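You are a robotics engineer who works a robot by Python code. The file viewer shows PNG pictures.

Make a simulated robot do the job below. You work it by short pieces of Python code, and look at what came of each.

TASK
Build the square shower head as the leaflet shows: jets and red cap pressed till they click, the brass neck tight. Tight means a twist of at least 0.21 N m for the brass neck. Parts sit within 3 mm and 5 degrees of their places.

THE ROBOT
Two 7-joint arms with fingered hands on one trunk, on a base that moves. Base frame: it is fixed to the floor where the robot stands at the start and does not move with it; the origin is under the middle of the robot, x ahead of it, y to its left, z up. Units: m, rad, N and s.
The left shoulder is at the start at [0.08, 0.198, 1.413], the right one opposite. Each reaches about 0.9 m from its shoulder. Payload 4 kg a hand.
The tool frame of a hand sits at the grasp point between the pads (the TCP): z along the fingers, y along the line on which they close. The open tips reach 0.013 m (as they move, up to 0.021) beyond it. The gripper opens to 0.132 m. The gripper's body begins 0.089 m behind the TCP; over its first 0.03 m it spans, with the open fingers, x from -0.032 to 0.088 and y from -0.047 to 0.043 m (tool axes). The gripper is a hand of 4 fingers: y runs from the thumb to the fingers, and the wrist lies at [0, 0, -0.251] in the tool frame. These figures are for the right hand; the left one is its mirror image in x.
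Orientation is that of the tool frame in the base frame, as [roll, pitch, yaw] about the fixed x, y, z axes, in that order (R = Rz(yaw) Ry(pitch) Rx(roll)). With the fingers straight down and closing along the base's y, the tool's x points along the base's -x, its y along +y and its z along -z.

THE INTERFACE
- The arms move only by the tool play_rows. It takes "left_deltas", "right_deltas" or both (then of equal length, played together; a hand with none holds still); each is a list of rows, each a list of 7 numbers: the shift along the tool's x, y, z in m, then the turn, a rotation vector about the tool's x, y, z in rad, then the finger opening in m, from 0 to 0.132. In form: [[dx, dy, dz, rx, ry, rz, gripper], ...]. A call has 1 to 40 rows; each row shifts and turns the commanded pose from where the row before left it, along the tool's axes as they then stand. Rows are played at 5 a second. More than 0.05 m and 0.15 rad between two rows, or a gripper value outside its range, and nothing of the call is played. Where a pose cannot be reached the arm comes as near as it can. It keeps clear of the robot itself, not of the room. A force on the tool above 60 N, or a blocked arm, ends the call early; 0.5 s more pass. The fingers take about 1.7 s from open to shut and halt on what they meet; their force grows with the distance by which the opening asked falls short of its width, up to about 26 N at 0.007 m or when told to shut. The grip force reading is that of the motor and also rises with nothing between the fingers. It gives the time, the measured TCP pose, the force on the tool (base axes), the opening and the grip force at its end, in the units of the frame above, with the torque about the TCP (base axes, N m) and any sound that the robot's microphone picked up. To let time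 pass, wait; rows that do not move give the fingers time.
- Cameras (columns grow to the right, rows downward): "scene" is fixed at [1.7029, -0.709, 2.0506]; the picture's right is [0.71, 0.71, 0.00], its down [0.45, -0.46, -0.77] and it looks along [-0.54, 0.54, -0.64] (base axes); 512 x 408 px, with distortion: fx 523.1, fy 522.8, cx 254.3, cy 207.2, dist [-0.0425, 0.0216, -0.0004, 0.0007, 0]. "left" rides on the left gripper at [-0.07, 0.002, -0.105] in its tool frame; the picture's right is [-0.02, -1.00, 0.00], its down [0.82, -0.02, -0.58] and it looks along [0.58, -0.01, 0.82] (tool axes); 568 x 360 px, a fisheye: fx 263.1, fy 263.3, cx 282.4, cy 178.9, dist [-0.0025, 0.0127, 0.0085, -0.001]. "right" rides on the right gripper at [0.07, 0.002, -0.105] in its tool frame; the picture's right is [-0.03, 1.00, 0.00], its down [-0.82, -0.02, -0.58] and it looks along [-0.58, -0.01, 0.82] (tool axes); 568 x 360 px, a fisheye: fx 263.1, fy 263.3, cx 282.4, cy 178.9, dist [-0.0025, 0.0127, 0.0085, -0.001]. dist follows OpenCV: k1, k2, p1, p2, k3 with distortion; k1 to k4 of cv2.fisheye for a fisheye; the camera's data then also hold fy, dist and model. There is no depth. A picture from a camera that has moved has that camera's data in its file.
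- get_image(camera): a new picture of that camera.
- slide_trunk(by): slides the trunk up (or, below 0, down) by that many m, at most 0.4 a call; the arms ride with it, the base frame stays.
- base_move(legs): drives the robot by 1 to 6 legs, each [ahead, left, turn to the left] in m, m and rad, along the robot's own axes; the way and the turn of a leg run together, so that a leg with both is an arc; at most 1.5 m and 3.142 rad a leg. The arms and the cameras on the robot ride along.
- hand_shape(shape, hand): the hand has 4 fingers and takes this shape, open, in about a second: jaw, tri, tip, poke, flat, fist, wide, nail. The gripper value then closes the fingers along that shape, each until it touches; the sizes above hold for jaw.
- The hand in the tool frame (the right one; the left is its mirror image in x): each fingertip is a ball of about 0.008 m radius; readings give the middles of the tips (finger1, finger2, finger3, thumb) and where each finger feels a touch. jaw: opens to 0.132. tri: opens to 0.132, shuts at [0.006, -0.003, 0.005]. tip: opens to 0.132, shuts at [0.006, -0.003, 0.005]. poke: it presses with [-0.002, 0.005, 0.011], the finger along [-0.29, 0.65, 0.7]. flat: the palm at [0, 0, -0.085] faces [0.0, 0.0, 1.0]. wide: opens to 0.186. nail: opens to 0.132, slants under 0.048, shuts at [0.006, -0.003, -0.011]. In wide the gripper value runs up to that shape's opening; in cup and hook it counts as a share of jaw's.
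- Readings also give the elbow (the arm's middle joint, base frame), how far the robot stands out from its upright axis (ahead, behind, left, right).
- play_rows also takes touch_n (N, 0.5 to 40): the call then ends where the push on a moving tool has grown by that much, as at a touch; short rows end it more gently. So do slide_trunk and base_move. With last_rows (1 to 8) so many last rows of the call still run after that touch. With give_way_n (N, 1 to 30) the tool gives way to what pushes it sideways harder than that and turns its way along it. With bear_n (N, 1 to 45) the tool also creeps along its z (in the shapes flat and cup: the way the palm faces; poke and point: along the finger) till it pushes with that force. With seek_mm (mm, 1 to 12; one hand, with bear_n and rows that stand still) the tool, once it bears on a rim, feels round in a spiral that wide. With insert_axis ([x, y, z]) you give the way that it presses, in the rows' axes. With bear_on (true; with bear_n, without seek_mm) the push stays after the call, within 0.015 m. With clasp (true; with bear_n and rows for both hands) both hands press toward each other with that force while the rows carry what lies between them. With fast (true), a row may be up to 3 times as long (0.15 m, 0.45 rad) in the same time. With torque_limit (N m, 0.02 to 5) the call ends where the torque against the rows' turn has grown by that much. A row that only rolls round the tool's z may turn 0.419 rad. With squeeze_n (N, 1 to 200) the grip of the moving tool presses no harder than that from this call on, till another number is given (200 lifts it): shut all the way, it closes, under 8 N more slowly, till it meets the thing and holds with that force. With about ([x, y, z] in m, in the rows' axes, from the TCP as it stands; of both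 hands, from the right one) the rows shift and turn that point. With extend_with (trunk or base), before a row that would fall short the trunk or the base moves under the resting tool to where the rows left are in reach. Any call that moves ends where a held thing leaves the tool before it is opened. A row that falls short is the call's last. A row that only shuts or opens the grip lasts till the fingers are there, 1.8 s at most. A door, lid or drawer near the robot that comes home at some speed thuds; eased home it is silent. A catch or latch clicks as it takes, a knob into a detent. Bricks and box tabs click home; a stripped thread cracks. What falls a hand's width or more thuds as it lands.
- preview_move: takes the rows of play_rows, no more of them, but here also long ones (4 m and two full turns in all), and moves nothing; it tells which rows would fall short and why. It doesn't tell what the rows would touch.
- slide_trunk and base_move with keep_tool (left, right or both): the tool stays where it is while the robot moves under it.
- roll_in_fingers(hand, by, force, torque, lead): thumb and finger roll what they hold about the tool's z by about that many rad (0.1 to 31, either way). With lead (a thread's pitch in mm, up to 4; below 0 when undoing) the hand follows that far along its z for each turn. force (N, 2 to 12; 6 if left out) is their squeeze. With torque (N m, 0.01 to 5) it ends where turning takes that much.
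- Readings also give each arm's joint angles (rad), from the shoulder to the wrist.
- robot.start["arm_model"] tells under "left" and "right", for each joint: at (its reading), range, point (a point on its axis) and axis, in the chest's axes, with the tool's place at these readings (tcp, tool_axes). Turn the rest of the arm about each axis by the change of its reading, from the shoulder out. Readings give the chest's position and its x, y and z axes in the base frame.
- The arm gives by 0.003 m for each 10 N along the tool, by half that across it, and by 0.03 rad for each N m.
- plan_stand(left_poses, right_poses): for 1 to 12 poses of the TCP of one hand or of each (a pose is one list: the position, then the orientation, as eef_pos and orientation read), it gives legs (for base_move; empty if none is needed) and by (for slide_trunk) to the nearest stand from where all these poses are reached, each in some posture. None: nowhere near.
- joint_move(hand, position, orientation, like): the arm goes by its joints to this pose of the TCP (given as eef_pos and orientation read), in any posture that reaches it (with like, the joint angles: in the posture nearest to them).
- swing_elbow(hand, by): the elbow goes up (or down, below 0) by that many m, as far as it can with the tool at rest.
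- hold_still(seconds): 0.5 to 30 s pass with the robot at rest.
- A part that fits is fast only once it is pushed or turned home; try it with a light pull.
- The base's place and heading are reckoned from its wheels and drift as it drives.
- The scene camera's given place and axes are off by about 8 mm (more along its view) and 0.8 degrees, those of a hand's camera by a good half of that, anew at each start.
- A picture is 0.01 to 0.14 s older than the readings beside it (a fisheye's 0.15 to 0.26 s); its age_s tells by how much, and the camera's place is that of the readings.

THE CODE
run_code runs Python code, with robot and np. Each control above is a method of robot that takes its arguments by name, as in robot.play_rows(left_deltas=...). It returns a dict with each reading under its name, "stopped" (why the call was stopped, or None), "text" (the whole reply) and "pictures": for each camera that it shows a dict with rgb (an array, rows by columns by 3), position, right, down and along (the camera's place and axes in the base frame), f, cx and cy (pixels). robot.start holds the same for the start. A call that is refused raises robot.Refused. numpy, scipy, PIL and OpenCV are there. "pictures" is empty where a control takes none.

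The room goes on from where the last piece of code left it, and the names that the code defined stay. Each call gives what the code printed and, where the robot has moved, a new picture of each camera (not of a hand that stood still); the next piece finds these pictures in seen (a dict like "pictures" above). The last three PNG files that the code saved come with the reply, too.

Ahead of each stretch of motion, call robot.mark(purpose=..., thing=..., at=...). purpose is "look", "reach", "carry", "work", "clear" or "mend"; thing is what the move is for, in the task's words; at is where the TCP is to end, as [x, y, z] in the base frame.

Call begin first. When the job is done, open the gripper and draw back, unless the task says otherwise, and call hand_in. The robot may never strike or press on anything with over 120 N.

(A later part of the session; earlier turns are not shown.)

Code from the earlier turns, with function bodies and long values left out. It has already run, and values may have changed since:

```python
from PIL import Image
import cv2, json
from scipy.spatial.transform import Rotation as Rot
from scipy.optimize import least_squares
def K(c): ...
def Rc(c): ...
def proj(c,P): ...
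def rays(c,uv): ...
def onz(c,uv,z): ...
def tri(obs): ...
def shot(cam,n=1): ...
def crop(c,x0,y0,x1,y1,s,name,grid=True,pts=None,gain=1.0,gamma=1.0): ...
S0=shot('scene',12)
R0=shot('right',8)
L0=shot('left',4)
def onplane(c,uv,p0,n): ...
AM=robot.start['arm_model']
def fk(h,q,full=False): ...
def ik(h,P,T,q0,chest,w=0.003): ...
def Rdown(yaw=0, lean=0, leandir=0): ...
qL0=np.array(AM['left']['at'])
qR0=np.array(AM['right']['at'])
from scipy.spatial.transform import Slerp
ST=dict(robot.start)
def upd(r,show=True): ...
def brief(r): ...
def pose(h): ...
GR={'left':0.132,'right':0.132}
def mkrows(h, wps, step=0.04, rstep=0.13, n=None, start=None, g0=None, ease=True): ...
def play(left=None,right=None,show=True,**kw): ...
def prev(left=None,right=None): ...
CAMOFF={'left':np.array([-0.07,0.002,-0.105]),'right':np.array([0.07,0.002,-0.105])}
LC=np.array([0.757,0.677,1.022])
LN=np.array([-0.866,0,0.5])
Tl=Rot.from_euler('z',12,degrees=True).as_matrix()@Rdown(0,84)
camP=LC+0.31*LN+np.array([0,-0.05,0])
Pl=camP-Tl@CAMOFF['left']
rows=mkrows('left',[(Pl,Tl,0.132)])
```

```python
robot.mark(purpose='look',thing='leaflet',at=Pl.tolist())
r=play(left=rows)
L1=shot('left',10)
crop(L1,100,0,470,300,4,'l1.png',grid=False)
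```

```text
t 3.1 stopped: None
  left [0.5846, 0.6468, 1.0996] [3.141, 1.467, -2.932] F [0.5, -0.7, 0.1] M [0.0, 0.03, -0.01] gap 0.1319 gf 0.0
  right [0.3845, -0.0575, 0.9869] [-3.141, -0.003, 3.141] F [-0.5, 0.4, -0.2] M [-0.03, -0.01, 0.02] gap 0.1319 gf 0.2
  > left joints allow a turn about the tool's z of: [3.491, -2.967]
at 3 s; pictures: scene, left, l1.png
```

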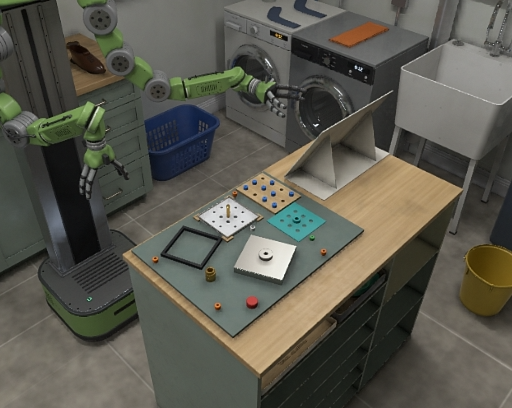

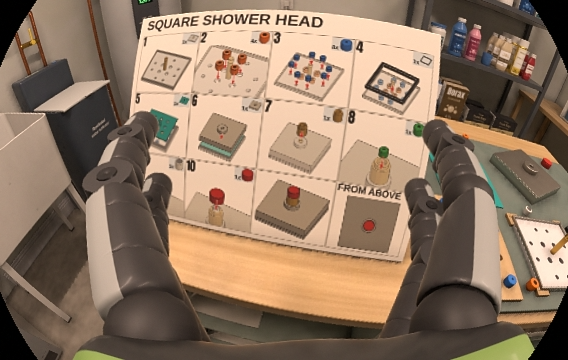

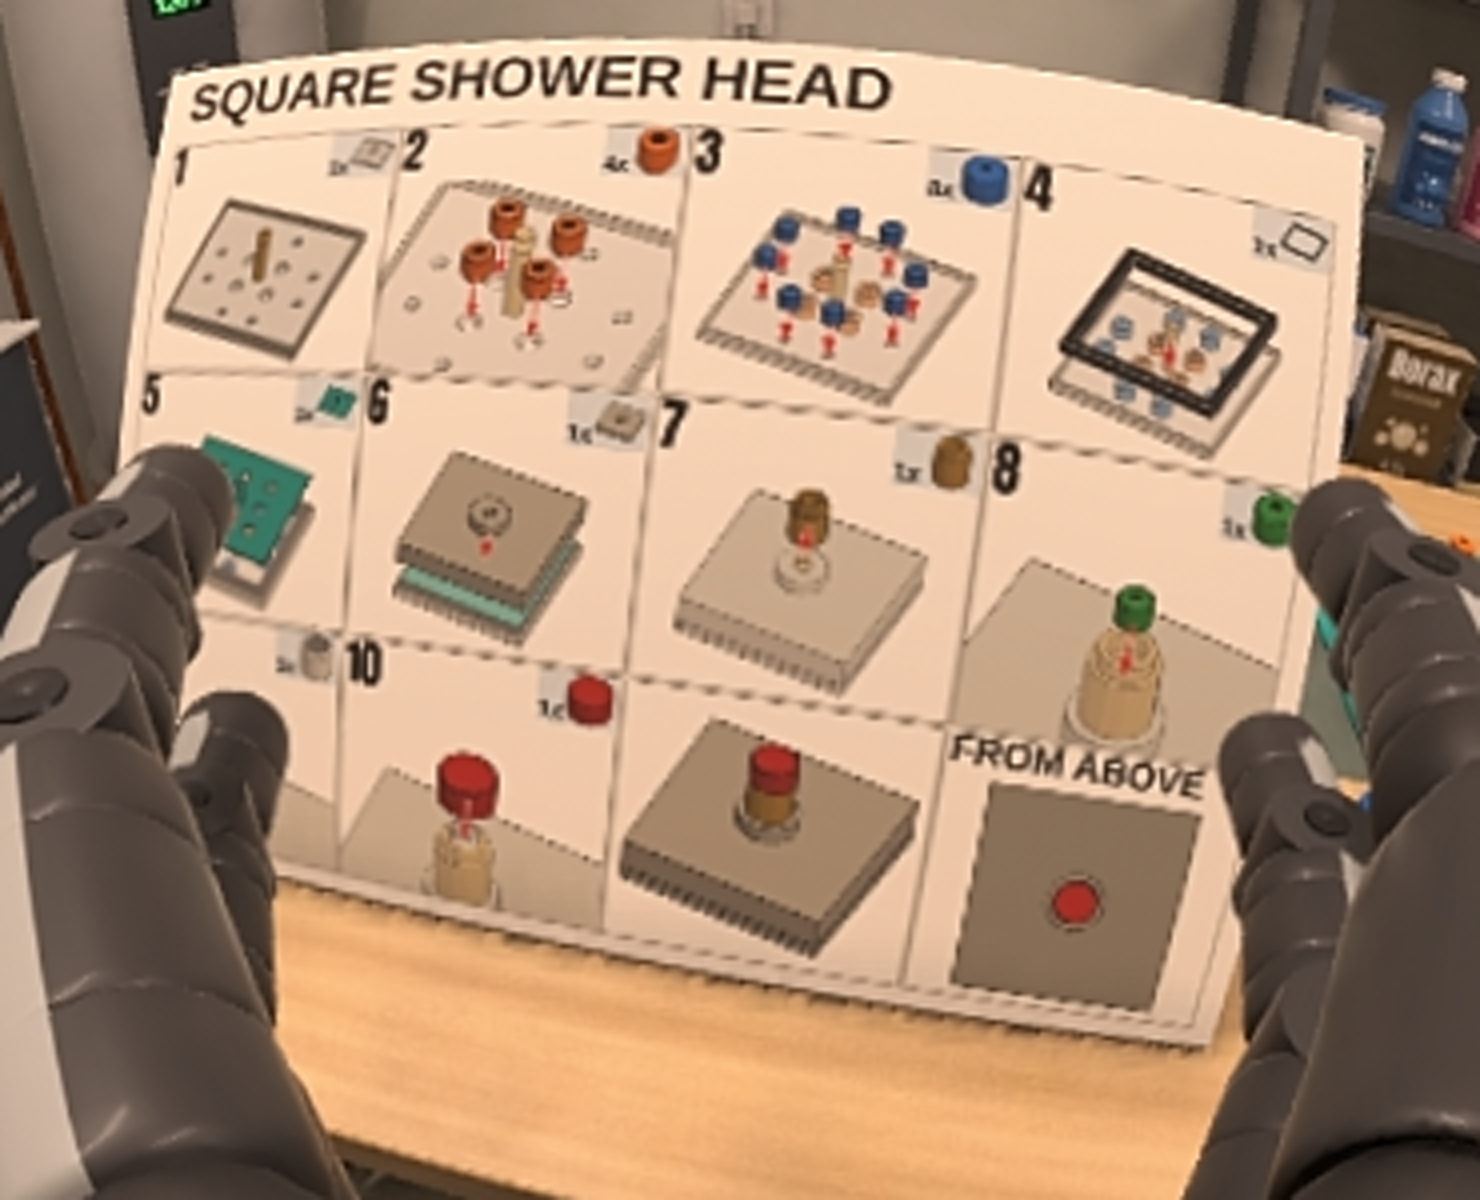

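```python
def feas(h,P,T,chest,seeds=None):
    best=None
    for q0 in (seeds or [qL0 if h=='left' else qR0]):
        q,ep,er=ik(h,np.array(P,float),T,q0,np.array(chest),w=0.0005)
        if best is None or ep+er/4<best[1]+best[2]/4: best=(q,ep,er)
    return best
for dz in (0.55,0.51,0.47,0.43,0.39,0.35,0.31):
    s=''
    for d in np.arange(0.16,0.68,0.04):
        q,ep,er=feas('right',(0.08+d,-0.198,1.4135-dz),Rdown(0),(0,0,1.4135))
        s+=' %.2f%s'%(d,'+' if ep<0.0007 and er<0.004 else '-')
    print('tcp below chest',dz,s)
# rectified leaflet
def rectify(c,O,U,V,w,h,res):
    uu,vv=np.meshgrid(np.arange(0,w,res),np.arange(0,h,res))
    P=np.array(O)+uu[...,None]*np.array(U)+vv[...,None]*np.array(V)
    uv=proj(c,P.reshape(-1,3)).reshape(*uu.shape,2).astype(np.float32)
    return cv2.remap(c['rgb'],uv[...,0],uv[...,1],cv2.INTER_CUBIC)
Image.fromarray(rectify(L1,(0.845,0.90,1.171),(0,-1,0),(-0.5,0,-0.866),0.45,0.35,0.0003)).save('leaf.png')
```

```text
tcp below chest 0.55  0.16+ 0.20+ 0.24+ 0.28+ 0.32+ 0.36+ 0.40+ 0.44+ 0.48+ 0.52+ 0.56+ 0.60- 0.64-
tcp below chest 0.51  0.16+ 0.20+ 0.24+ 0.28+ 0.32+ 0.36+ 0.40+ 0.44+ 0.48+ 0.52+ 0.56+ 0.60- 0.64-
tcp below chest 0.47  0.16+ 0.20+ 0.24+ 0.28+ 0.32+ 0.36+ 0.40+ 0.44+ 0.48+ 0.52+ 0.56+ 0.60+ 0.64-
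tcp below chest 0.43  0.16+ 0.20+ 0.24+ 0.28+ 0.32+ 0.36+ 0.40+ 0.44+ 0.48+ 0.52+ 0.56+ 0.60+ 0.64-
tcp below chest 0.39  0.16+ 0.20+ 0.24+ 0.28+ 0.32+ 0.36+ 0.40+ 0.44+ 0.48+ 0.52+ 0.56+ 0.60+ 0.64-
tcp below chest 0.35  0.16- 0.20- 0.24+ 0.28+ 0.32+ 0.36+ 0.40+ 0.44+ 0.48+ 0.52+ 0.56+ 0.60+ 0.64-
tcp below chest 0.31  0.16- 0.20- 0.24- 0.28- 0.32- 0.36- 0.40- 0.44+ 0.48+ 0.52+ 0.56+ 0.60+ 0.64+
at 3 s; pictures: leaf.png
```

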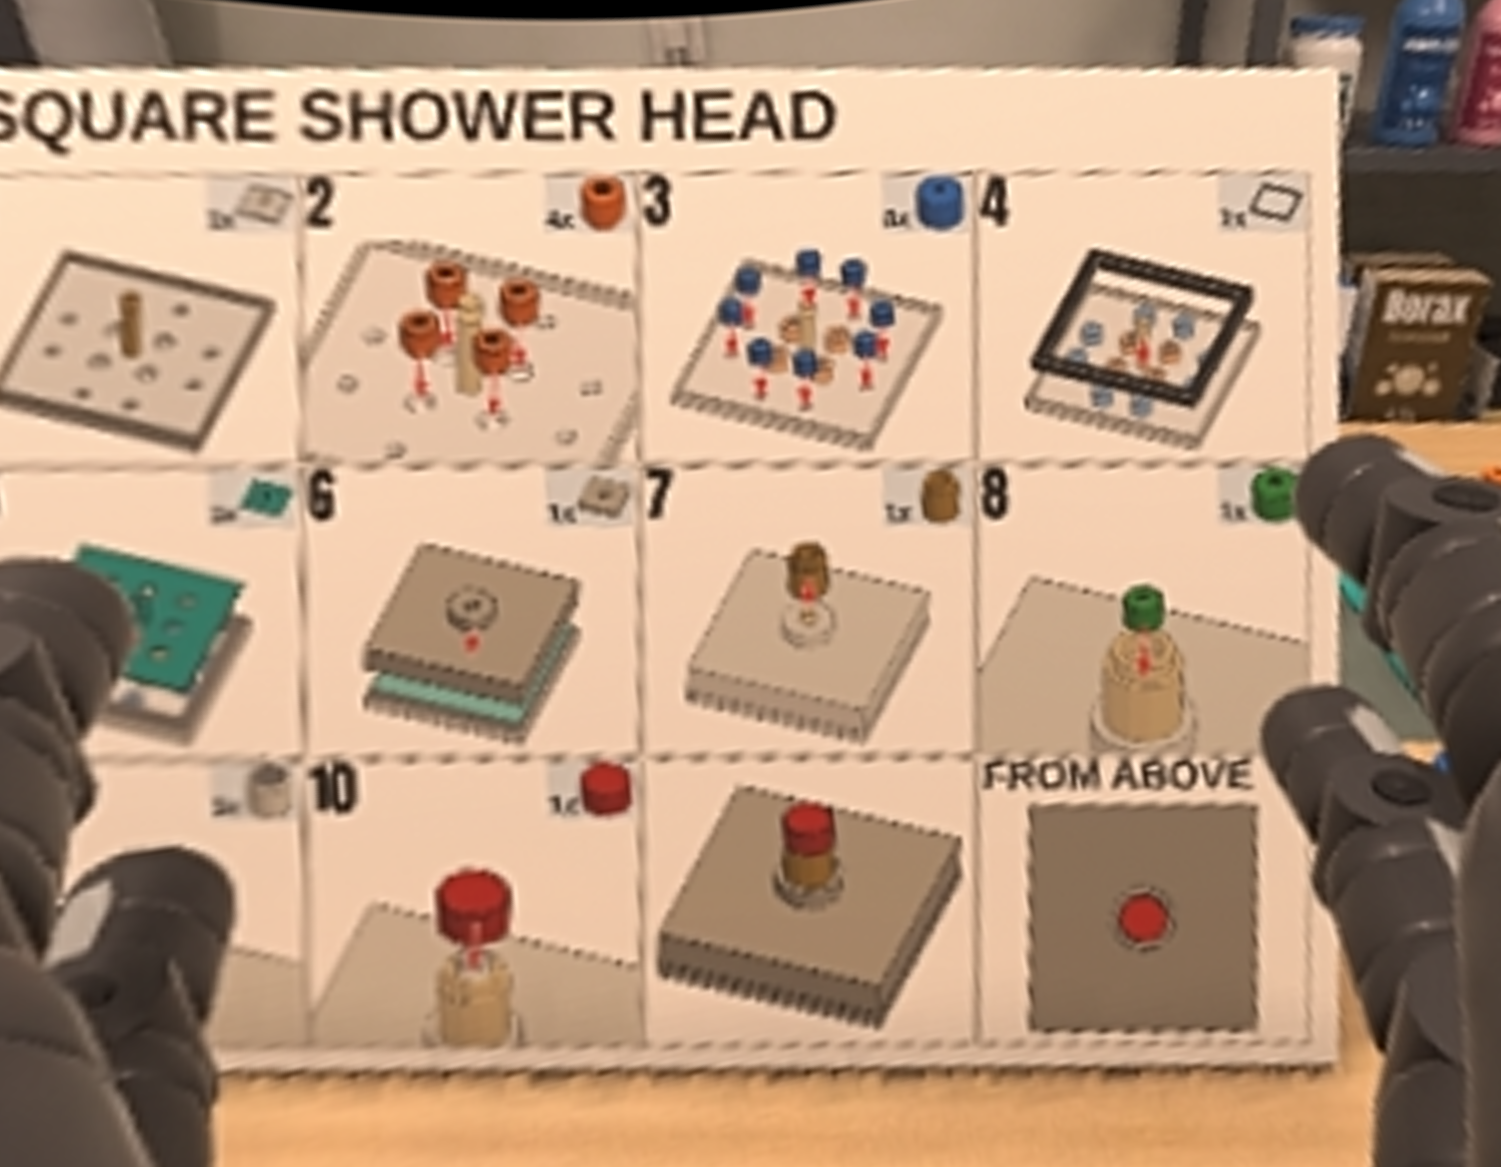

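```python
DRV=np.array([0.35,0.15,0])
Tm=Rot.from_euler('z',12,degrees=True).as_matrix()@Rdown(0,54)
Pm=camP+np.array([0.0,0.0,-0.005])-Tm@CAMOFF['left']
Pr=np.array([0.68,-0.12,1.01])-DRV; Tr=Rdown(30)
rl=mkrows('left',[(Pm,Tm,0.132)],n=8); rr=mkrows('right',[(Pr,Tr,0.132)],n=8)
print(Pm,np.abs(np.array(rl)[:,:6]).max(0),np.abs(np.array(rr)[:,:6]).max(0))
t=robot.preview_move(left_deltas=rl,right_deltas=rr)['text']; print(t)
if 'every row is in reach' in t:
    robot.mark(purpose='look',thing='leaflet',at=Pm.tolist())
    play(left=rl,right=rr)
    L2=shot('left',10)
    Image.fromarray(rectify(L2,(0.845,0.94,1.171),(0,-1,0),(-0.5,0,-0.866),0.48,0.35,0.0003)).save('leaf.png')
```

```text
[0.53180047 0.63415061 1.05365136] [9.53487421e-03 1.98433813e-04 6.75239585e-03 1.03378940e-04
 7.49317392e-02 3.01255844e-05] [1.92747215e-02 3.00513273e-02 3.28741040e-03 2.96095896e-05
 4.40902970e-04 7.48843040e-02]
right hand would fall short: row 7, 8 (row 7: the arm would meet the robot's body; short by 0.033 m and 0.07 rad; no clear posture reaches the last pose from here; it does with the base 0.0 m ahead and 0.1 to the left; it does with the tool turned by [-0.227, -0.14, 0.0] rad about the base axes; with extend_with the robot looks for a place from which the rows are in reach)
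left fingertips at the last pose, as now bent (base frame): [[0.529, 0.708, 1.065], [0.508, 0.703, 1.036], [0.539, 0.559, 1.036], [0.559, 0.563, 1.065]]
right fingertips at the last pose, as now bent (base frame): [[0.276, -0.217, 1.005], [0.307, -0.199, 1.005], [0.381, -0.327, 1.005], [0.35, -0.345, 1.005]]
at 3 s; pictures: scene
```

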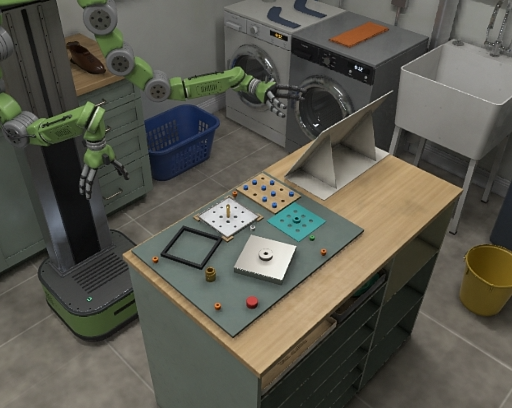

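```python
def ok(h,wps,**kw):
    rows=mkrows(h,wps,**kw)
    t=robot.preview_move(**{h+'_deltas':rows})['text']
    return 'every row is in reach' in t,t
for z in (1.0,0.91):
  for y in (-0.30,-0.22,-0.14,-0.06,0.02,0.10):
    s=''
    for x in (0.26,0.29,0.32,0.35,0.38,0.41):
        o,t=ok('right',[((x,y,z),Rdown(30),None)])
        s+=' %.2f%s'%(x,'+' if o else '-')
    print(z,y,s)
```

```text
1.0 -0.3  0.26- 0.29- 0.32- 0.35- 0.38+ 0.41+
1.0 -0.22  0.26- 0.29- 0.32+ 0.35+ 0.38+ 0.41+
1.0 -0.14  0.26+ 0.29+ 0.32+ 0.35+ 0.38+ 0.41+
1.0 -0.06  0.26+ 0.29+ 0.32+ 0.35+ 0.38+ 0.41+
1.0 0.02  0.26+ 0.29+ 0.32+ 0.35+ 0.38+ 0.41+
1.0 0.1  0.26+ 0.29+ 0.32+ 0.35+ 0.38+ 0.41+
0.91 -0.3  0.26- 0.29- 0.32+ 0.35+ 0.38+ 0.41+
0.91 -0.22  0.26- 0.29+ 0.32+ 0.35+ 0.38+ 0.41+
0.91 -0.14  0.26+ 0.29+ 0.32+ 0.35+ 0.38+ 0.41+
0.91 -0.06  0.26+ 0.29+ 0.32+ 0.35+ 0.38+ 0.41+
0.91 0.02  0.26+ 0.29+ 0.32+ 0.35+ 0.38+ 0.41+
0.91 0.1  0.26+ 0.29+ 0.32+ 0.35+ 0.38+ 0.41+
at 3 s; pictures: scene
```

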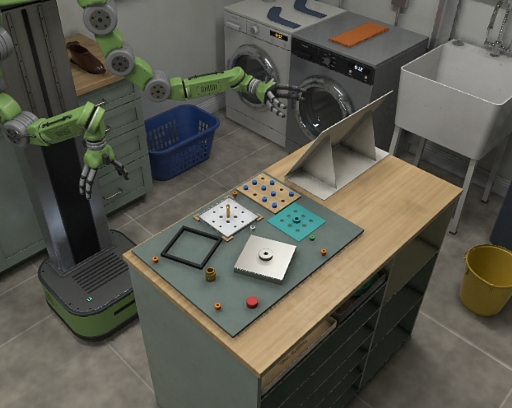

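```python
DRV=np.array([0.335,0.15,0])
Pr=np.array([0.70,-0.10,1.0])-DRV; Tr=Rdown(30)
rl=mkrows('left',[(Pm,Tm,0.132)],n=7); rr=mkrows('right',[(Pr,Tr,0.132)],n=7)
t=robot.preview_move(left_deltas=rl,right_deltas=rr)['text']; print(t)
if 'every row is in reach' in t:
    robot.mark(purpose='look',thing='leaflet',at=Pm.tolist())
    play(left=rl,right=rr)
    L2=shot('left',10)
    Image.fromarray(rectify(L2,(0.845,0.94,1.171),(0,-1,0),(-0.5,0,-0.866),0.48,0.35,0.0003)).save('leaf.png')
```

```text
right hand would fall short: row 6 (row 6: the arm would meet the robot's body; short by 0.007 m and 0.017 rad; another posture of the arm reaches the last pose; with extend_with the robot looks for a place from which the rows are in reach)
left fingertips at the last pose, as now bent (base frame): [[0.529, 0.708, 1.065], [0.508, 0.704, 1.036], [0.539, 0.559, 1.036], [0.559, 0.563, 1.065]]
right fingertips at the last pose, as now bent (base frame): [[0.311, -0.197, 0.995], [0.342, -0.179, 0.995], [0.416, -0.307, 0.995], [0.385, -0.325, 0.995]]
at 3 s; pictures: scene
```

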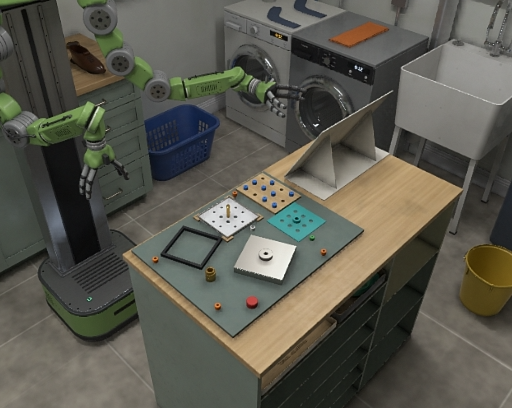

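```python
Pr=np.array([0.72,-0.07,0.995])-DRV; Tr=Rdown(20)
rl=mkrows('left',[(Pm,Tm,0.132)],n=7); rr=mkrows('right',[(Pr,Tr,0.132)],n=7)
t=robot.preview_move(left_deltas=rl,right_deltas=rr)['text']; print(t)
if 'every row is in reach' in t:
    robot.mark(purpose='look',thing='leaflet',at=Pm.tolist())
    play(left=rl,right=rr)
    L2=shot('left',10)
    Image.fromarray(rectify(L2,(0.845,0.94,1.171),(0,-1,0),(-0.5,0,-0.866),0.48,0.35,0.0003)).save('leaf.png')
```

```text
every row is in reach
left fingertips at the last pose, as now bent (base frame): [[0.529, 0.708, 1.065], [0.508, 0.704, 1.036], [0.539, 0.559, 1.036], [0.559, 0.563, 1.065]]
right fingertips at the last pose, as now bent (base frame): [[0.341, -0.159, 0.99], [0.375, -0.146, 0.99], [0.426, -0.285, 0.99], [0.392, -0.298, 0.99]]
t 5.8 stopped: None
  left [0.5304, 0.6339, 1.0532] [-3.138, 0.944, -2.926] F [0.3, -0.3, -0.6] M [0.0, -0.03, 0.02] gap 0.1319 gf 0.1
  right [0.3848, -0.2222, 0.9965] [-3.138, 0.002, -2.788] F [0.6, -0.1, 0.3] M [0.02, 0.02, 0.0] gap 0.1319 gf 0.0
  > left joints allow a turn about the tool's z of: [4.189, -1.92]
  > right joints allow a turn about the tool's z of: [3.142, -3.316]
at 6 s; pictures: scene, right, left, leaf.png
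```

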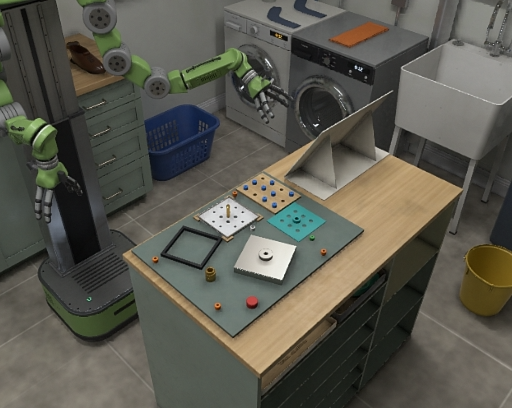

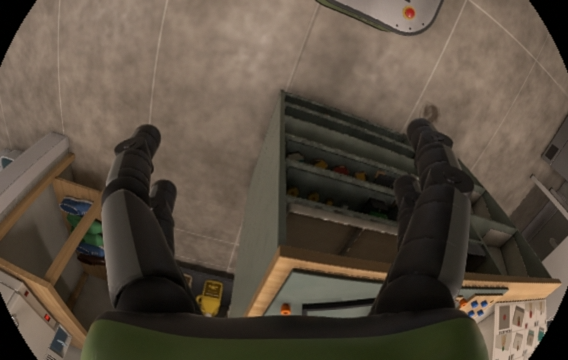

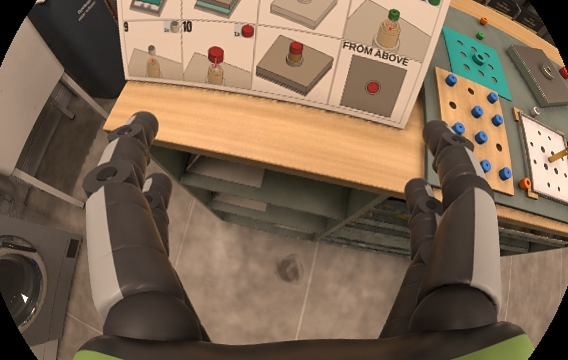

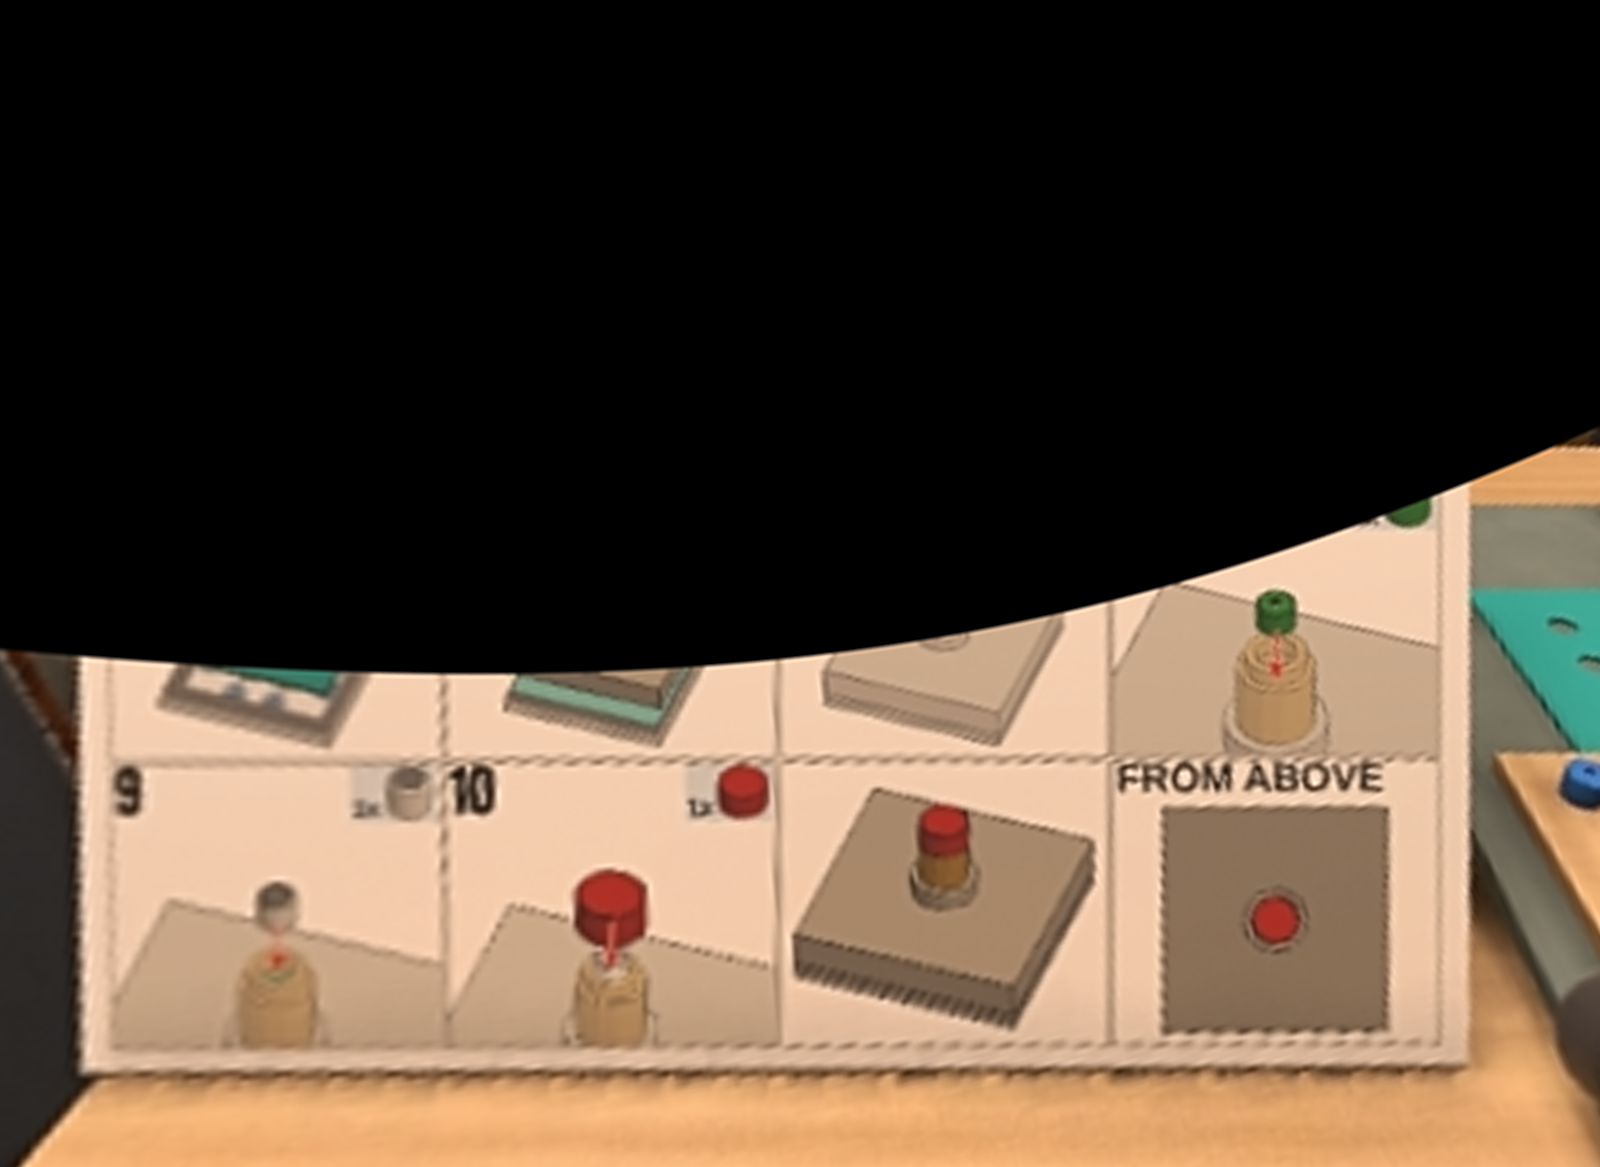

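```python
P0,_=pose('left'); Pl=np.array([0.68,0.29,1.0])-DRV
wps=[(P0+(Pl-P0)*s,Rdown(12+(-195-12)*s,54*max(0,1-s/0.6),12),None) for s in np.linspace(0,1,9)[1:]]
rl=mkrows('left',wps,rstep=0.14)
t=robot.preview_move(left_deltas=rl)['text']; print(len(rl),t)
if 'every row is in reach' in t:
    robot.mark(purpose='reach',thing='orange jets',at=(Pl+DRV).tolist())
    play(left=rl)
    r=upd(robot.base_move(legs=[[0.335,0.15,0]]))
    print(r['robot x, y, heading'],r['chest position'],r['left_elbow'],r['right_elbow'],r['left_joint angles'],r['right_joint angles'])
```

```text
29 every row is in reach
left fingertips at the last pose, as now bent (base frame): [[0.305, 0.073, 0.994], [0.34, 0.064, 0.994], [0.379, 0.206, 0.994], [0.344, 0.216, 0.994]]
t 12.8 stopped: None
  left [0.3419, 0.1403, 0.9975] [-3.137, 0.005, -0.265] F [-0.1, -0.2, -0.3] M [-0.02, 0.0, 0.0] gap 0.1319 gf 0.0
  right [0.3863, -0.2232, 0.9951] [-3.142, 0.001, -2.789] F [-0.9, 0.6, 0.2] M [0.01, 0.0, -0.03] gap 0.1319 gf 0.0
  > left joints allow a turn about the tool's z of: [2.618, -3.665]
t 15.8 stopped: None
  left [0.6804, 0.2894, 0.9968] [-3.14, 0.004, -0.27] F [0.7, -0.2, 0.3] M [0.02, 0.03, -0.02] gap 0.1319 gf 0.1
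  right [0.7213, -0.0742, 0.9942] [3.14, 0.001, -2.793] F [0.3, 0.3, 0.5] M [0.0, 0.01, 0.0] gap 0.1319 gf 0.1
[0.3386, 0.149, -0.006] [0.3391, 0.1498, 1.4139] [0.3976, 0.355, 1.1363] [0.4258, -0.0468, 1.1616] [-0.216, -0.693, 1.025, 1.73, 1.306, -2.875, -0.311] [0.086, -0.714, 1.271, 1.408, 2.101, 2.573, 0.091]
at 16 s; pictures: scene, right, left
```

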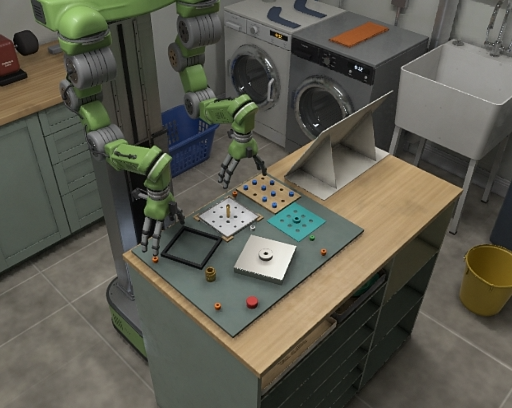

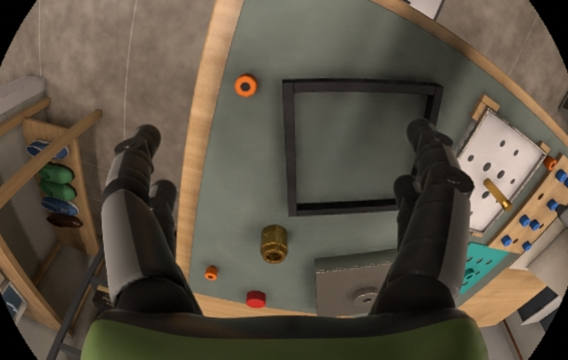

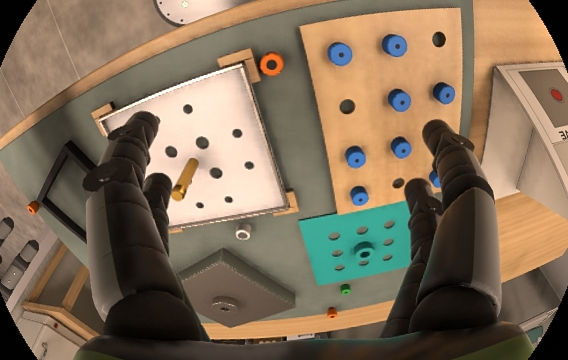

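```python
def snap(cam,n=8):
    c=shot(cam,n)
    if cam!='scene':
        c['hand']=cam; c['P'],c['T']=pose(cam); c['tips']=np.array(ST[cam+'_fingertips'])
    return c
L3=snap('left'); R3=snap('right'); S3=shot('scene',10)
crop(L3,80,30,330,250,6,'l1.png'); crop(L3,280,0,480,330,5,'l2.png'); crop(R3,190,50,568,320,4,'r1.png')
for c in (L3,R3): print(c['T'].T@(c['position']-c['P']), (Rc(c)@c['T']).round(4))
```

```text
[-0.06967678  0.00229229 -0.10592593] [[-2.560e-02 -9.997e-01  5.000e-04]
 [ 8.168e-01 -2.120e-02 -5.766e-01]
 [ 5.764e-01 -1.430e-02  8.171e-01]]
[ 0.06916635  0.00278704 -0.10546491] [[-0.0246  0.9997  0.002 ]
 [-0.8151 -0.0189 -0.579 ]
 [-0.5788 -0.0159  0.8153]]
at 16 s; pictures: l1.png, l2.png, r1.png
```

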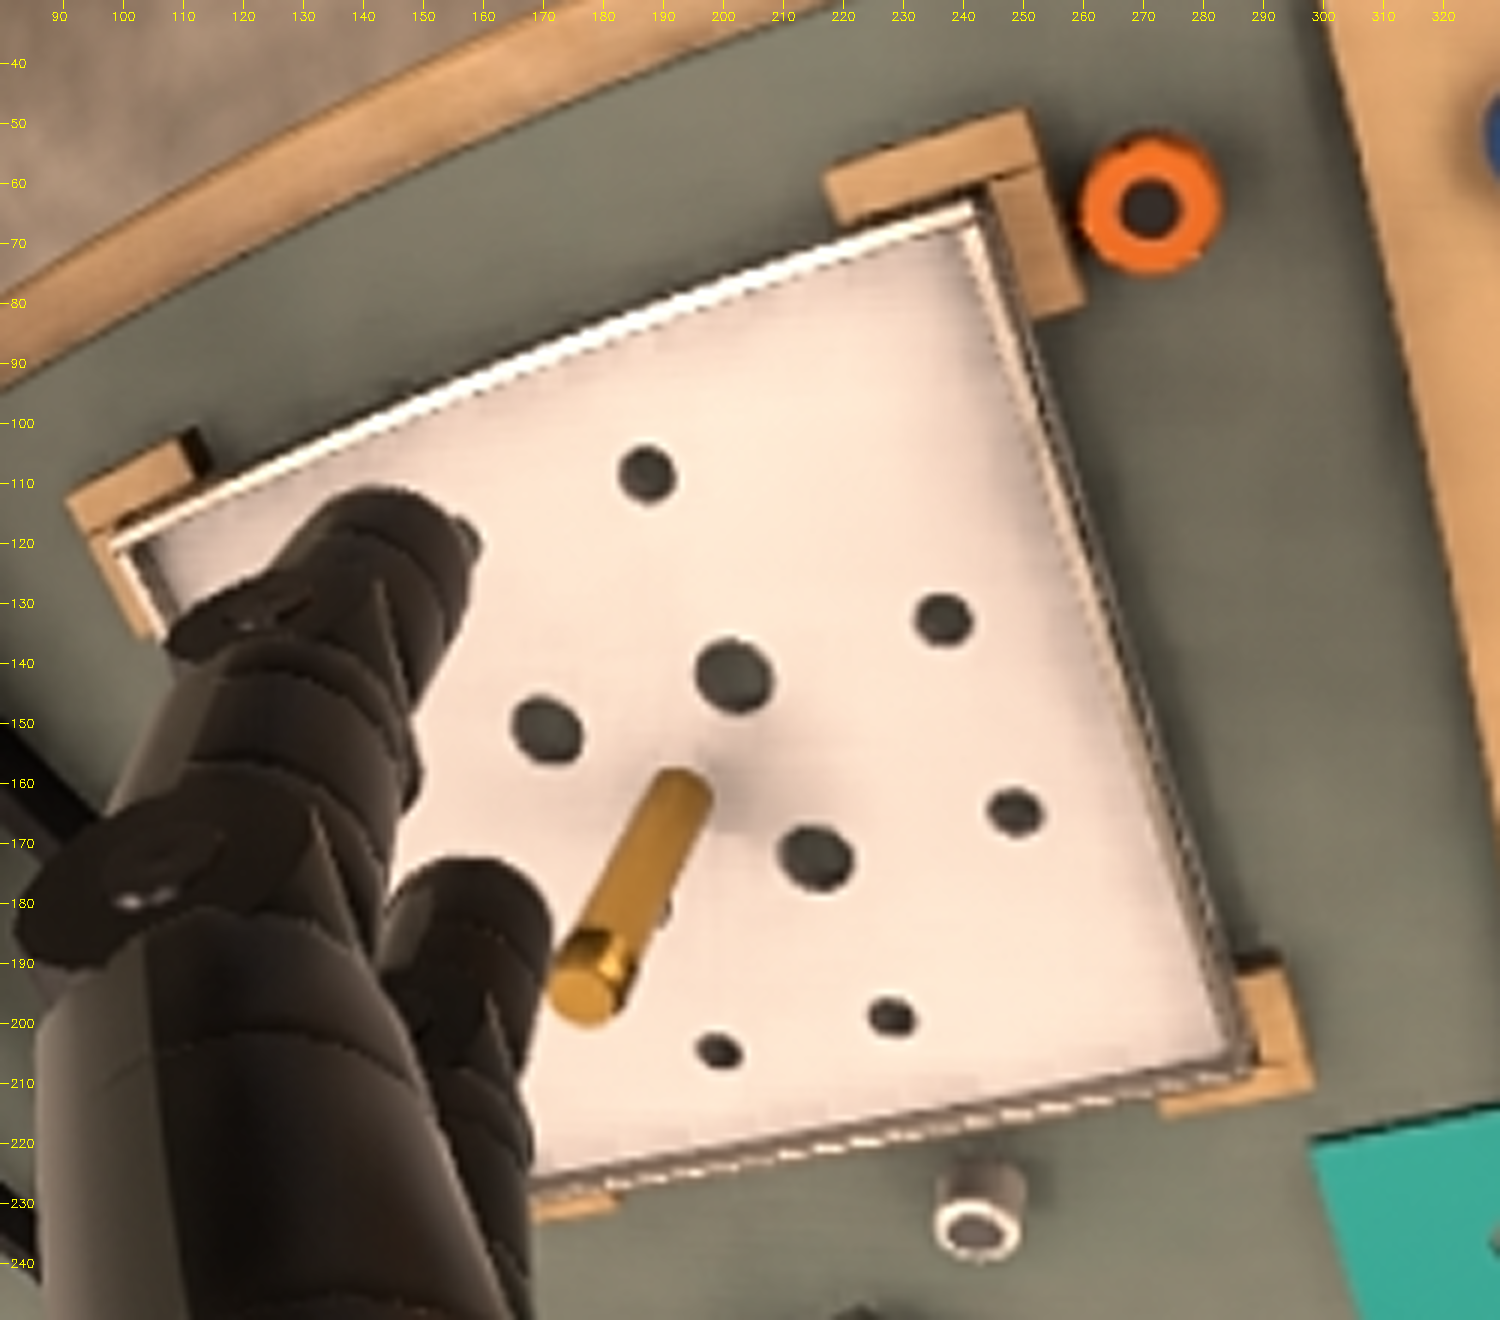

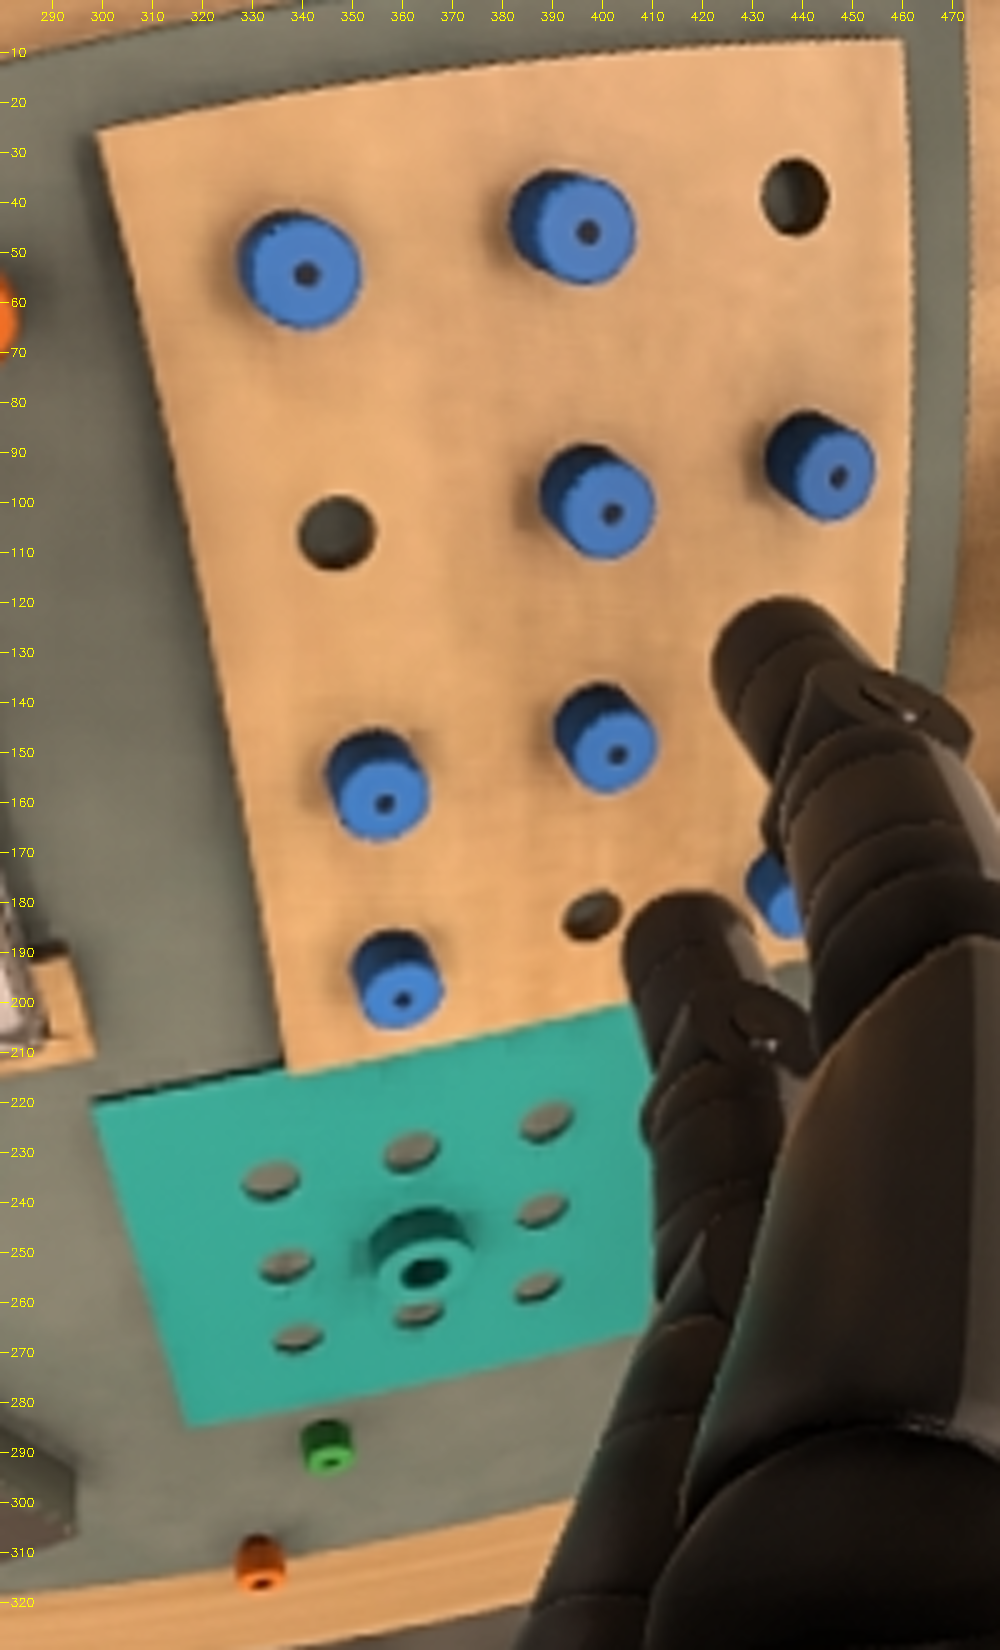

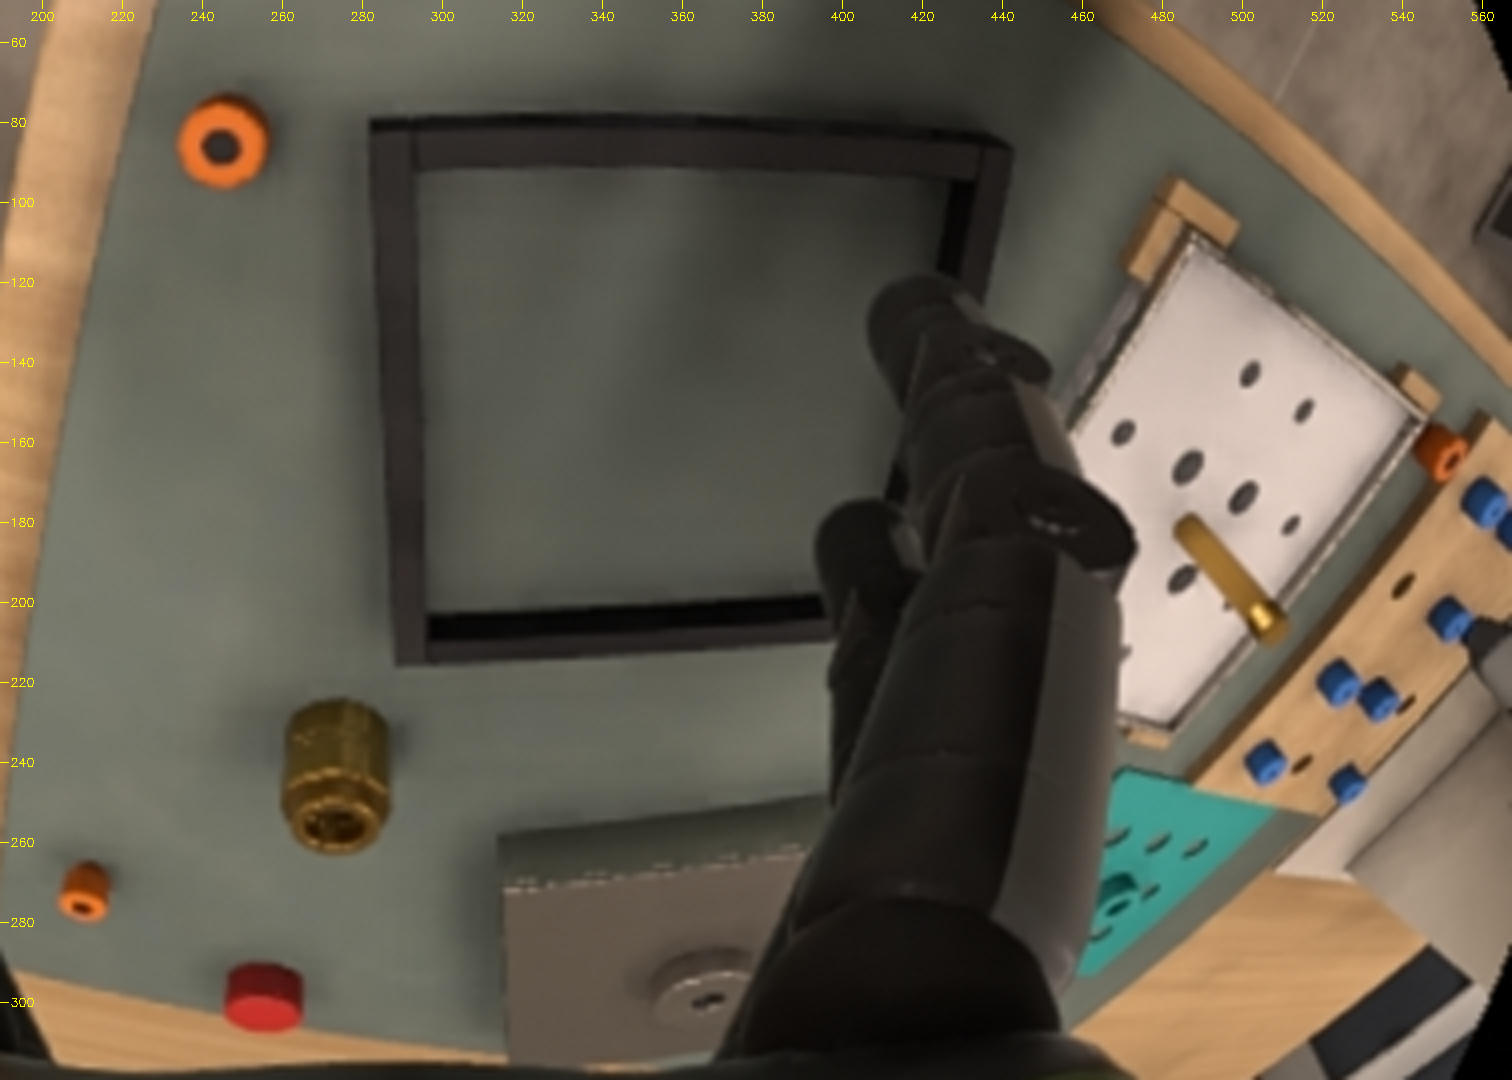

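```python
from scipy import ndimage as ndi
def blob(c,uv,rad,ch=None,dark=True):
    im=c['f32'] if 'f32' in c else c['rgb'].astype(np.float32)
    g=im.mean(2) if ch is None else im@np.array(ch,np.float32)
    if not dark: g=-g
    u,v=uv; s=6
    x0=int(round(u))-rad; y0=int(round(v))-rad
    if x0<0 or y0<0 or x0+2*rad+1>g.shape[1] or y0+2*rad+1>g.shape[0]: return None
    w=cv2.resize(g[y0:y0+2*rad+1,x0:x0+2*rad+1],None,fx=s,fy=s,interpolation=cv2.INTER_CUBIC)
    yy,xx=np.mgrid[:w.shape[0],:w.shape[1]]; cu=(u-x0+0.5)*s-0.5; cv=(v-y0+0.5)*s-0.5
    near=np.hypot(xx-cu,yy-cv)<max(1.6*s,rad*s*0.25)
    lo=np.percentile(w[near],15); hi=np.percentile(w,75)
    m=w<(lo+hi)/2; lab,n=ndi.label(m)
    k=lab.flat[np.argmin(np.where(near,w,1e9))]
    if k==0: return None
    m=ndi.binary_fill_holes(lab==k)
    if m[0].any() or m[-1].any() or m[:,0].any() or m[:,-1].any(): return None
    return np.array([(xx[m].mean()+0.5)/s-0.5+x0,(yy[m].mean()+0.5)/s-0.5+y0]),2*np.sqrt(m.sum()/np.pi)/s
RED=(1,0,0); BLU=(0,0,1)
raw={'L3':(L3,{'H157':((187.3,108.3),8),'H112':((236.7,132.7),8),'H67':((248.7,164.7),8),'H22':((228,199),7),'H337':((199.3,204.7),7),'I135':((202,142.2),10),'I225':((170.7,151),10),'I45':((215.5,172.5),10),
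 'o4':((271.2,64.1),8,RED),'b11':((340.7,54),5,BLU),'b12':((397.3,45.8),5,BLU),'b22':((401.8,102),4,BLU),'b23':((447.3,94.7),4,BLU),'b31':((356.5,160),4,BLU),'b32':((403,150.5),4,BLU),'b41':((360,199.3),4,BLU),'r13':((438.5,39),11),'r21':((346.8,106),11),'r42':((398,182.7),8),'teal':((364.5,253.5),7,(0,1,0)),'white':((242,234.5),0),'green':((345.7,291.8),0),'o3':((331.8,316),0),'studtop':((177,195.5),0)}),
 'R3':(R3,{'H202':((502,142.7),6),'H157':((515.3,152),5),'H247':((470.3,157.3),6),'I225':((486.3,166),7),'I135':((500.2,173.5),6),'H112':((512,180.5),4),'o1':((244.8,86),8,RED),'o2':((210,276),0),'o4':((552,164),0),'teal':((469,276),0),'cover':((366.3,299.5),0),'studtop':((507.5,206.5),0)}),
 'S':(S0,{'H202':((213.6,211.6),3),'H157':((221,207),3),'H112':((235.3,207),3),'H67':((242.2,211.7),3),'H22':((242,221.3),3),'H337':((234.7,226),3),'H292':((220,225.8),3),'H247':((213,221),3),'I225':((220.5,216.3),3),'I45':((235,216.3),3),'I315':((227.5,221.2),3),'r13':((262.2,177.8),3),'r21':((254.4,194),3),'r42':((282.3,200.3),3),'r33':((280.8,189),3),'o1':((154.6,257.9),0),'o2':((217,304.5),0),'o3':((323.1,250.2),0),'o4':((234.3,192.2),0),'teal':((296,218),0),'cover':((265.3,252.9),0),'green':((311.6,236),0),'white':((252,226.3),0)})}
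OBS={}
for n,(c,d) in raw.items():
    OBS[n]={'c':c,'pts':{}}
    for k,v in d.items():
        if v[1]==0: OBS[n]['pts'][k]=(np.array(v[0],float),0.6); continue
        b=blob(c,v[0],v[1],v[2] if len(v)>2 else None)
        if b is None: print('fail',n,k); OBS[n]['pts'][k]=(np.array(v[0],float),0.6)
        else: OBS[n]['pts'][k]=(b[0],0.25); print(n,k,b[0].round(2),round(b[1],1),(b[0]-v[0]).round(1))
crop(L2,420,0,568,230,6,'l1.png'); crop(L1,420,110,568,320,6,'l2.png')
```

```text
L3 H157 [187.43 108.66] 9.4 [0.1 0.4]
L3 H112 [236.83 132.87] 9.3 [0.1 0.2]
L3 H67 [248.81 164.93] 8.4 [0.1 0.2]
L3 H22 [228.2  199.16] 7.0 [0.2 0.2]
L3 H337 [199.46 204.86] 6.5 [0.2 0.2]
L3 I135 [201.89 142.47] 12.9 [-0.1  0.3]
L3 I225 [170.78 151.43] 11.7 [0.1 0.4]
L3 I45 [215.53 172.51] 11.9 [0. 0.]
L3 o4 [271.2   64.39] 10.3 [-0.   0.3]
L3 b11 [340.84  54.47] 4.8 [0.1 0.5]
L3 b12 [397.17  46.01] 4.6 [-0.1  0.2]
L3 b22 [401.98 102.26] 4.0 [0.2 0.3]
L3 b23 [447.25  95.01] 3.7 [-0.1  0.3]
L3 b31 [356.54 160.3 ] 3.7 [0.  0.3]
L3 b32 [403.08 150.58] 3.7 [0.1 0.1]
L3 b41 [360.14 199.54] 3.2 [0.1 0.2]
L3 r13 [438.58  39.01] 14.4 [0.1 0. ]
L3 r21 [346.87 106.35] 15.4 [0.1 0.4]
L3 r42 [398.05 182.89] 10.7 [0.1 0.2]
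L3 teal [364.42 254.14] 7.3 [-0.1  0.6]
R3 H202 [502.06 143.11] 5.4 [0.1 0.4]
R3 H157 [515.49 152.31] 4.7 [0.2 0.3]
R3 H247 [470.3  157.76] 5.8 [-0.   0.5]
R3 I225 [486.46 166.41] 7.7 [0.2 0.4]
R3 I135 [500.24 174.06] 7.0 [0.  0.6]
R3 H112 [512.28 180.93] 4.1 [0.3 0.4]
R3 o1 [244.85  86.39] 9.3 [0.1 0.4]
S H202 [213.66 211.58] 2.2 [ 0.1 -0. ]
S H157 [221.14 206.99] 2.2 [ 0.1 -0. ]
S H112 [235.29 207.08] 2.1 [-0.   0.1]
S H67 [242.24 211.7 ] 2.2 [ 0. -0.]
S H22 [242.16 221.28] 2.3 [ 0.2 -0. ]
S H337 [234.71 226.05] 2.2 [0. 0.]
S H292 [219.99 225.91] 2.1 [-0.   0.1]
S H247 [213.03 221.11] 2.3 [0.  0.1]
S I225 [220.6  216.38] 2.8 [0.1 0.1]
S I45 [234.95 216.4 ] 2.9 [-0.1  0.1]
S I315 [227.57 221.25] 2.9 [0.1 0.1]
S r13 [262.21 178.03] 2.4 [0.  0.2]
S r21 [254.54 194.22] 2.9 [0.1 0.2]
S r42 [282.42 200.48] 2.6 [0.1 0.2]
S r33 [280.95 189.21] 2.7 [0.1 0.2]
at 16 s; pictures: l1.png, l2.png
```

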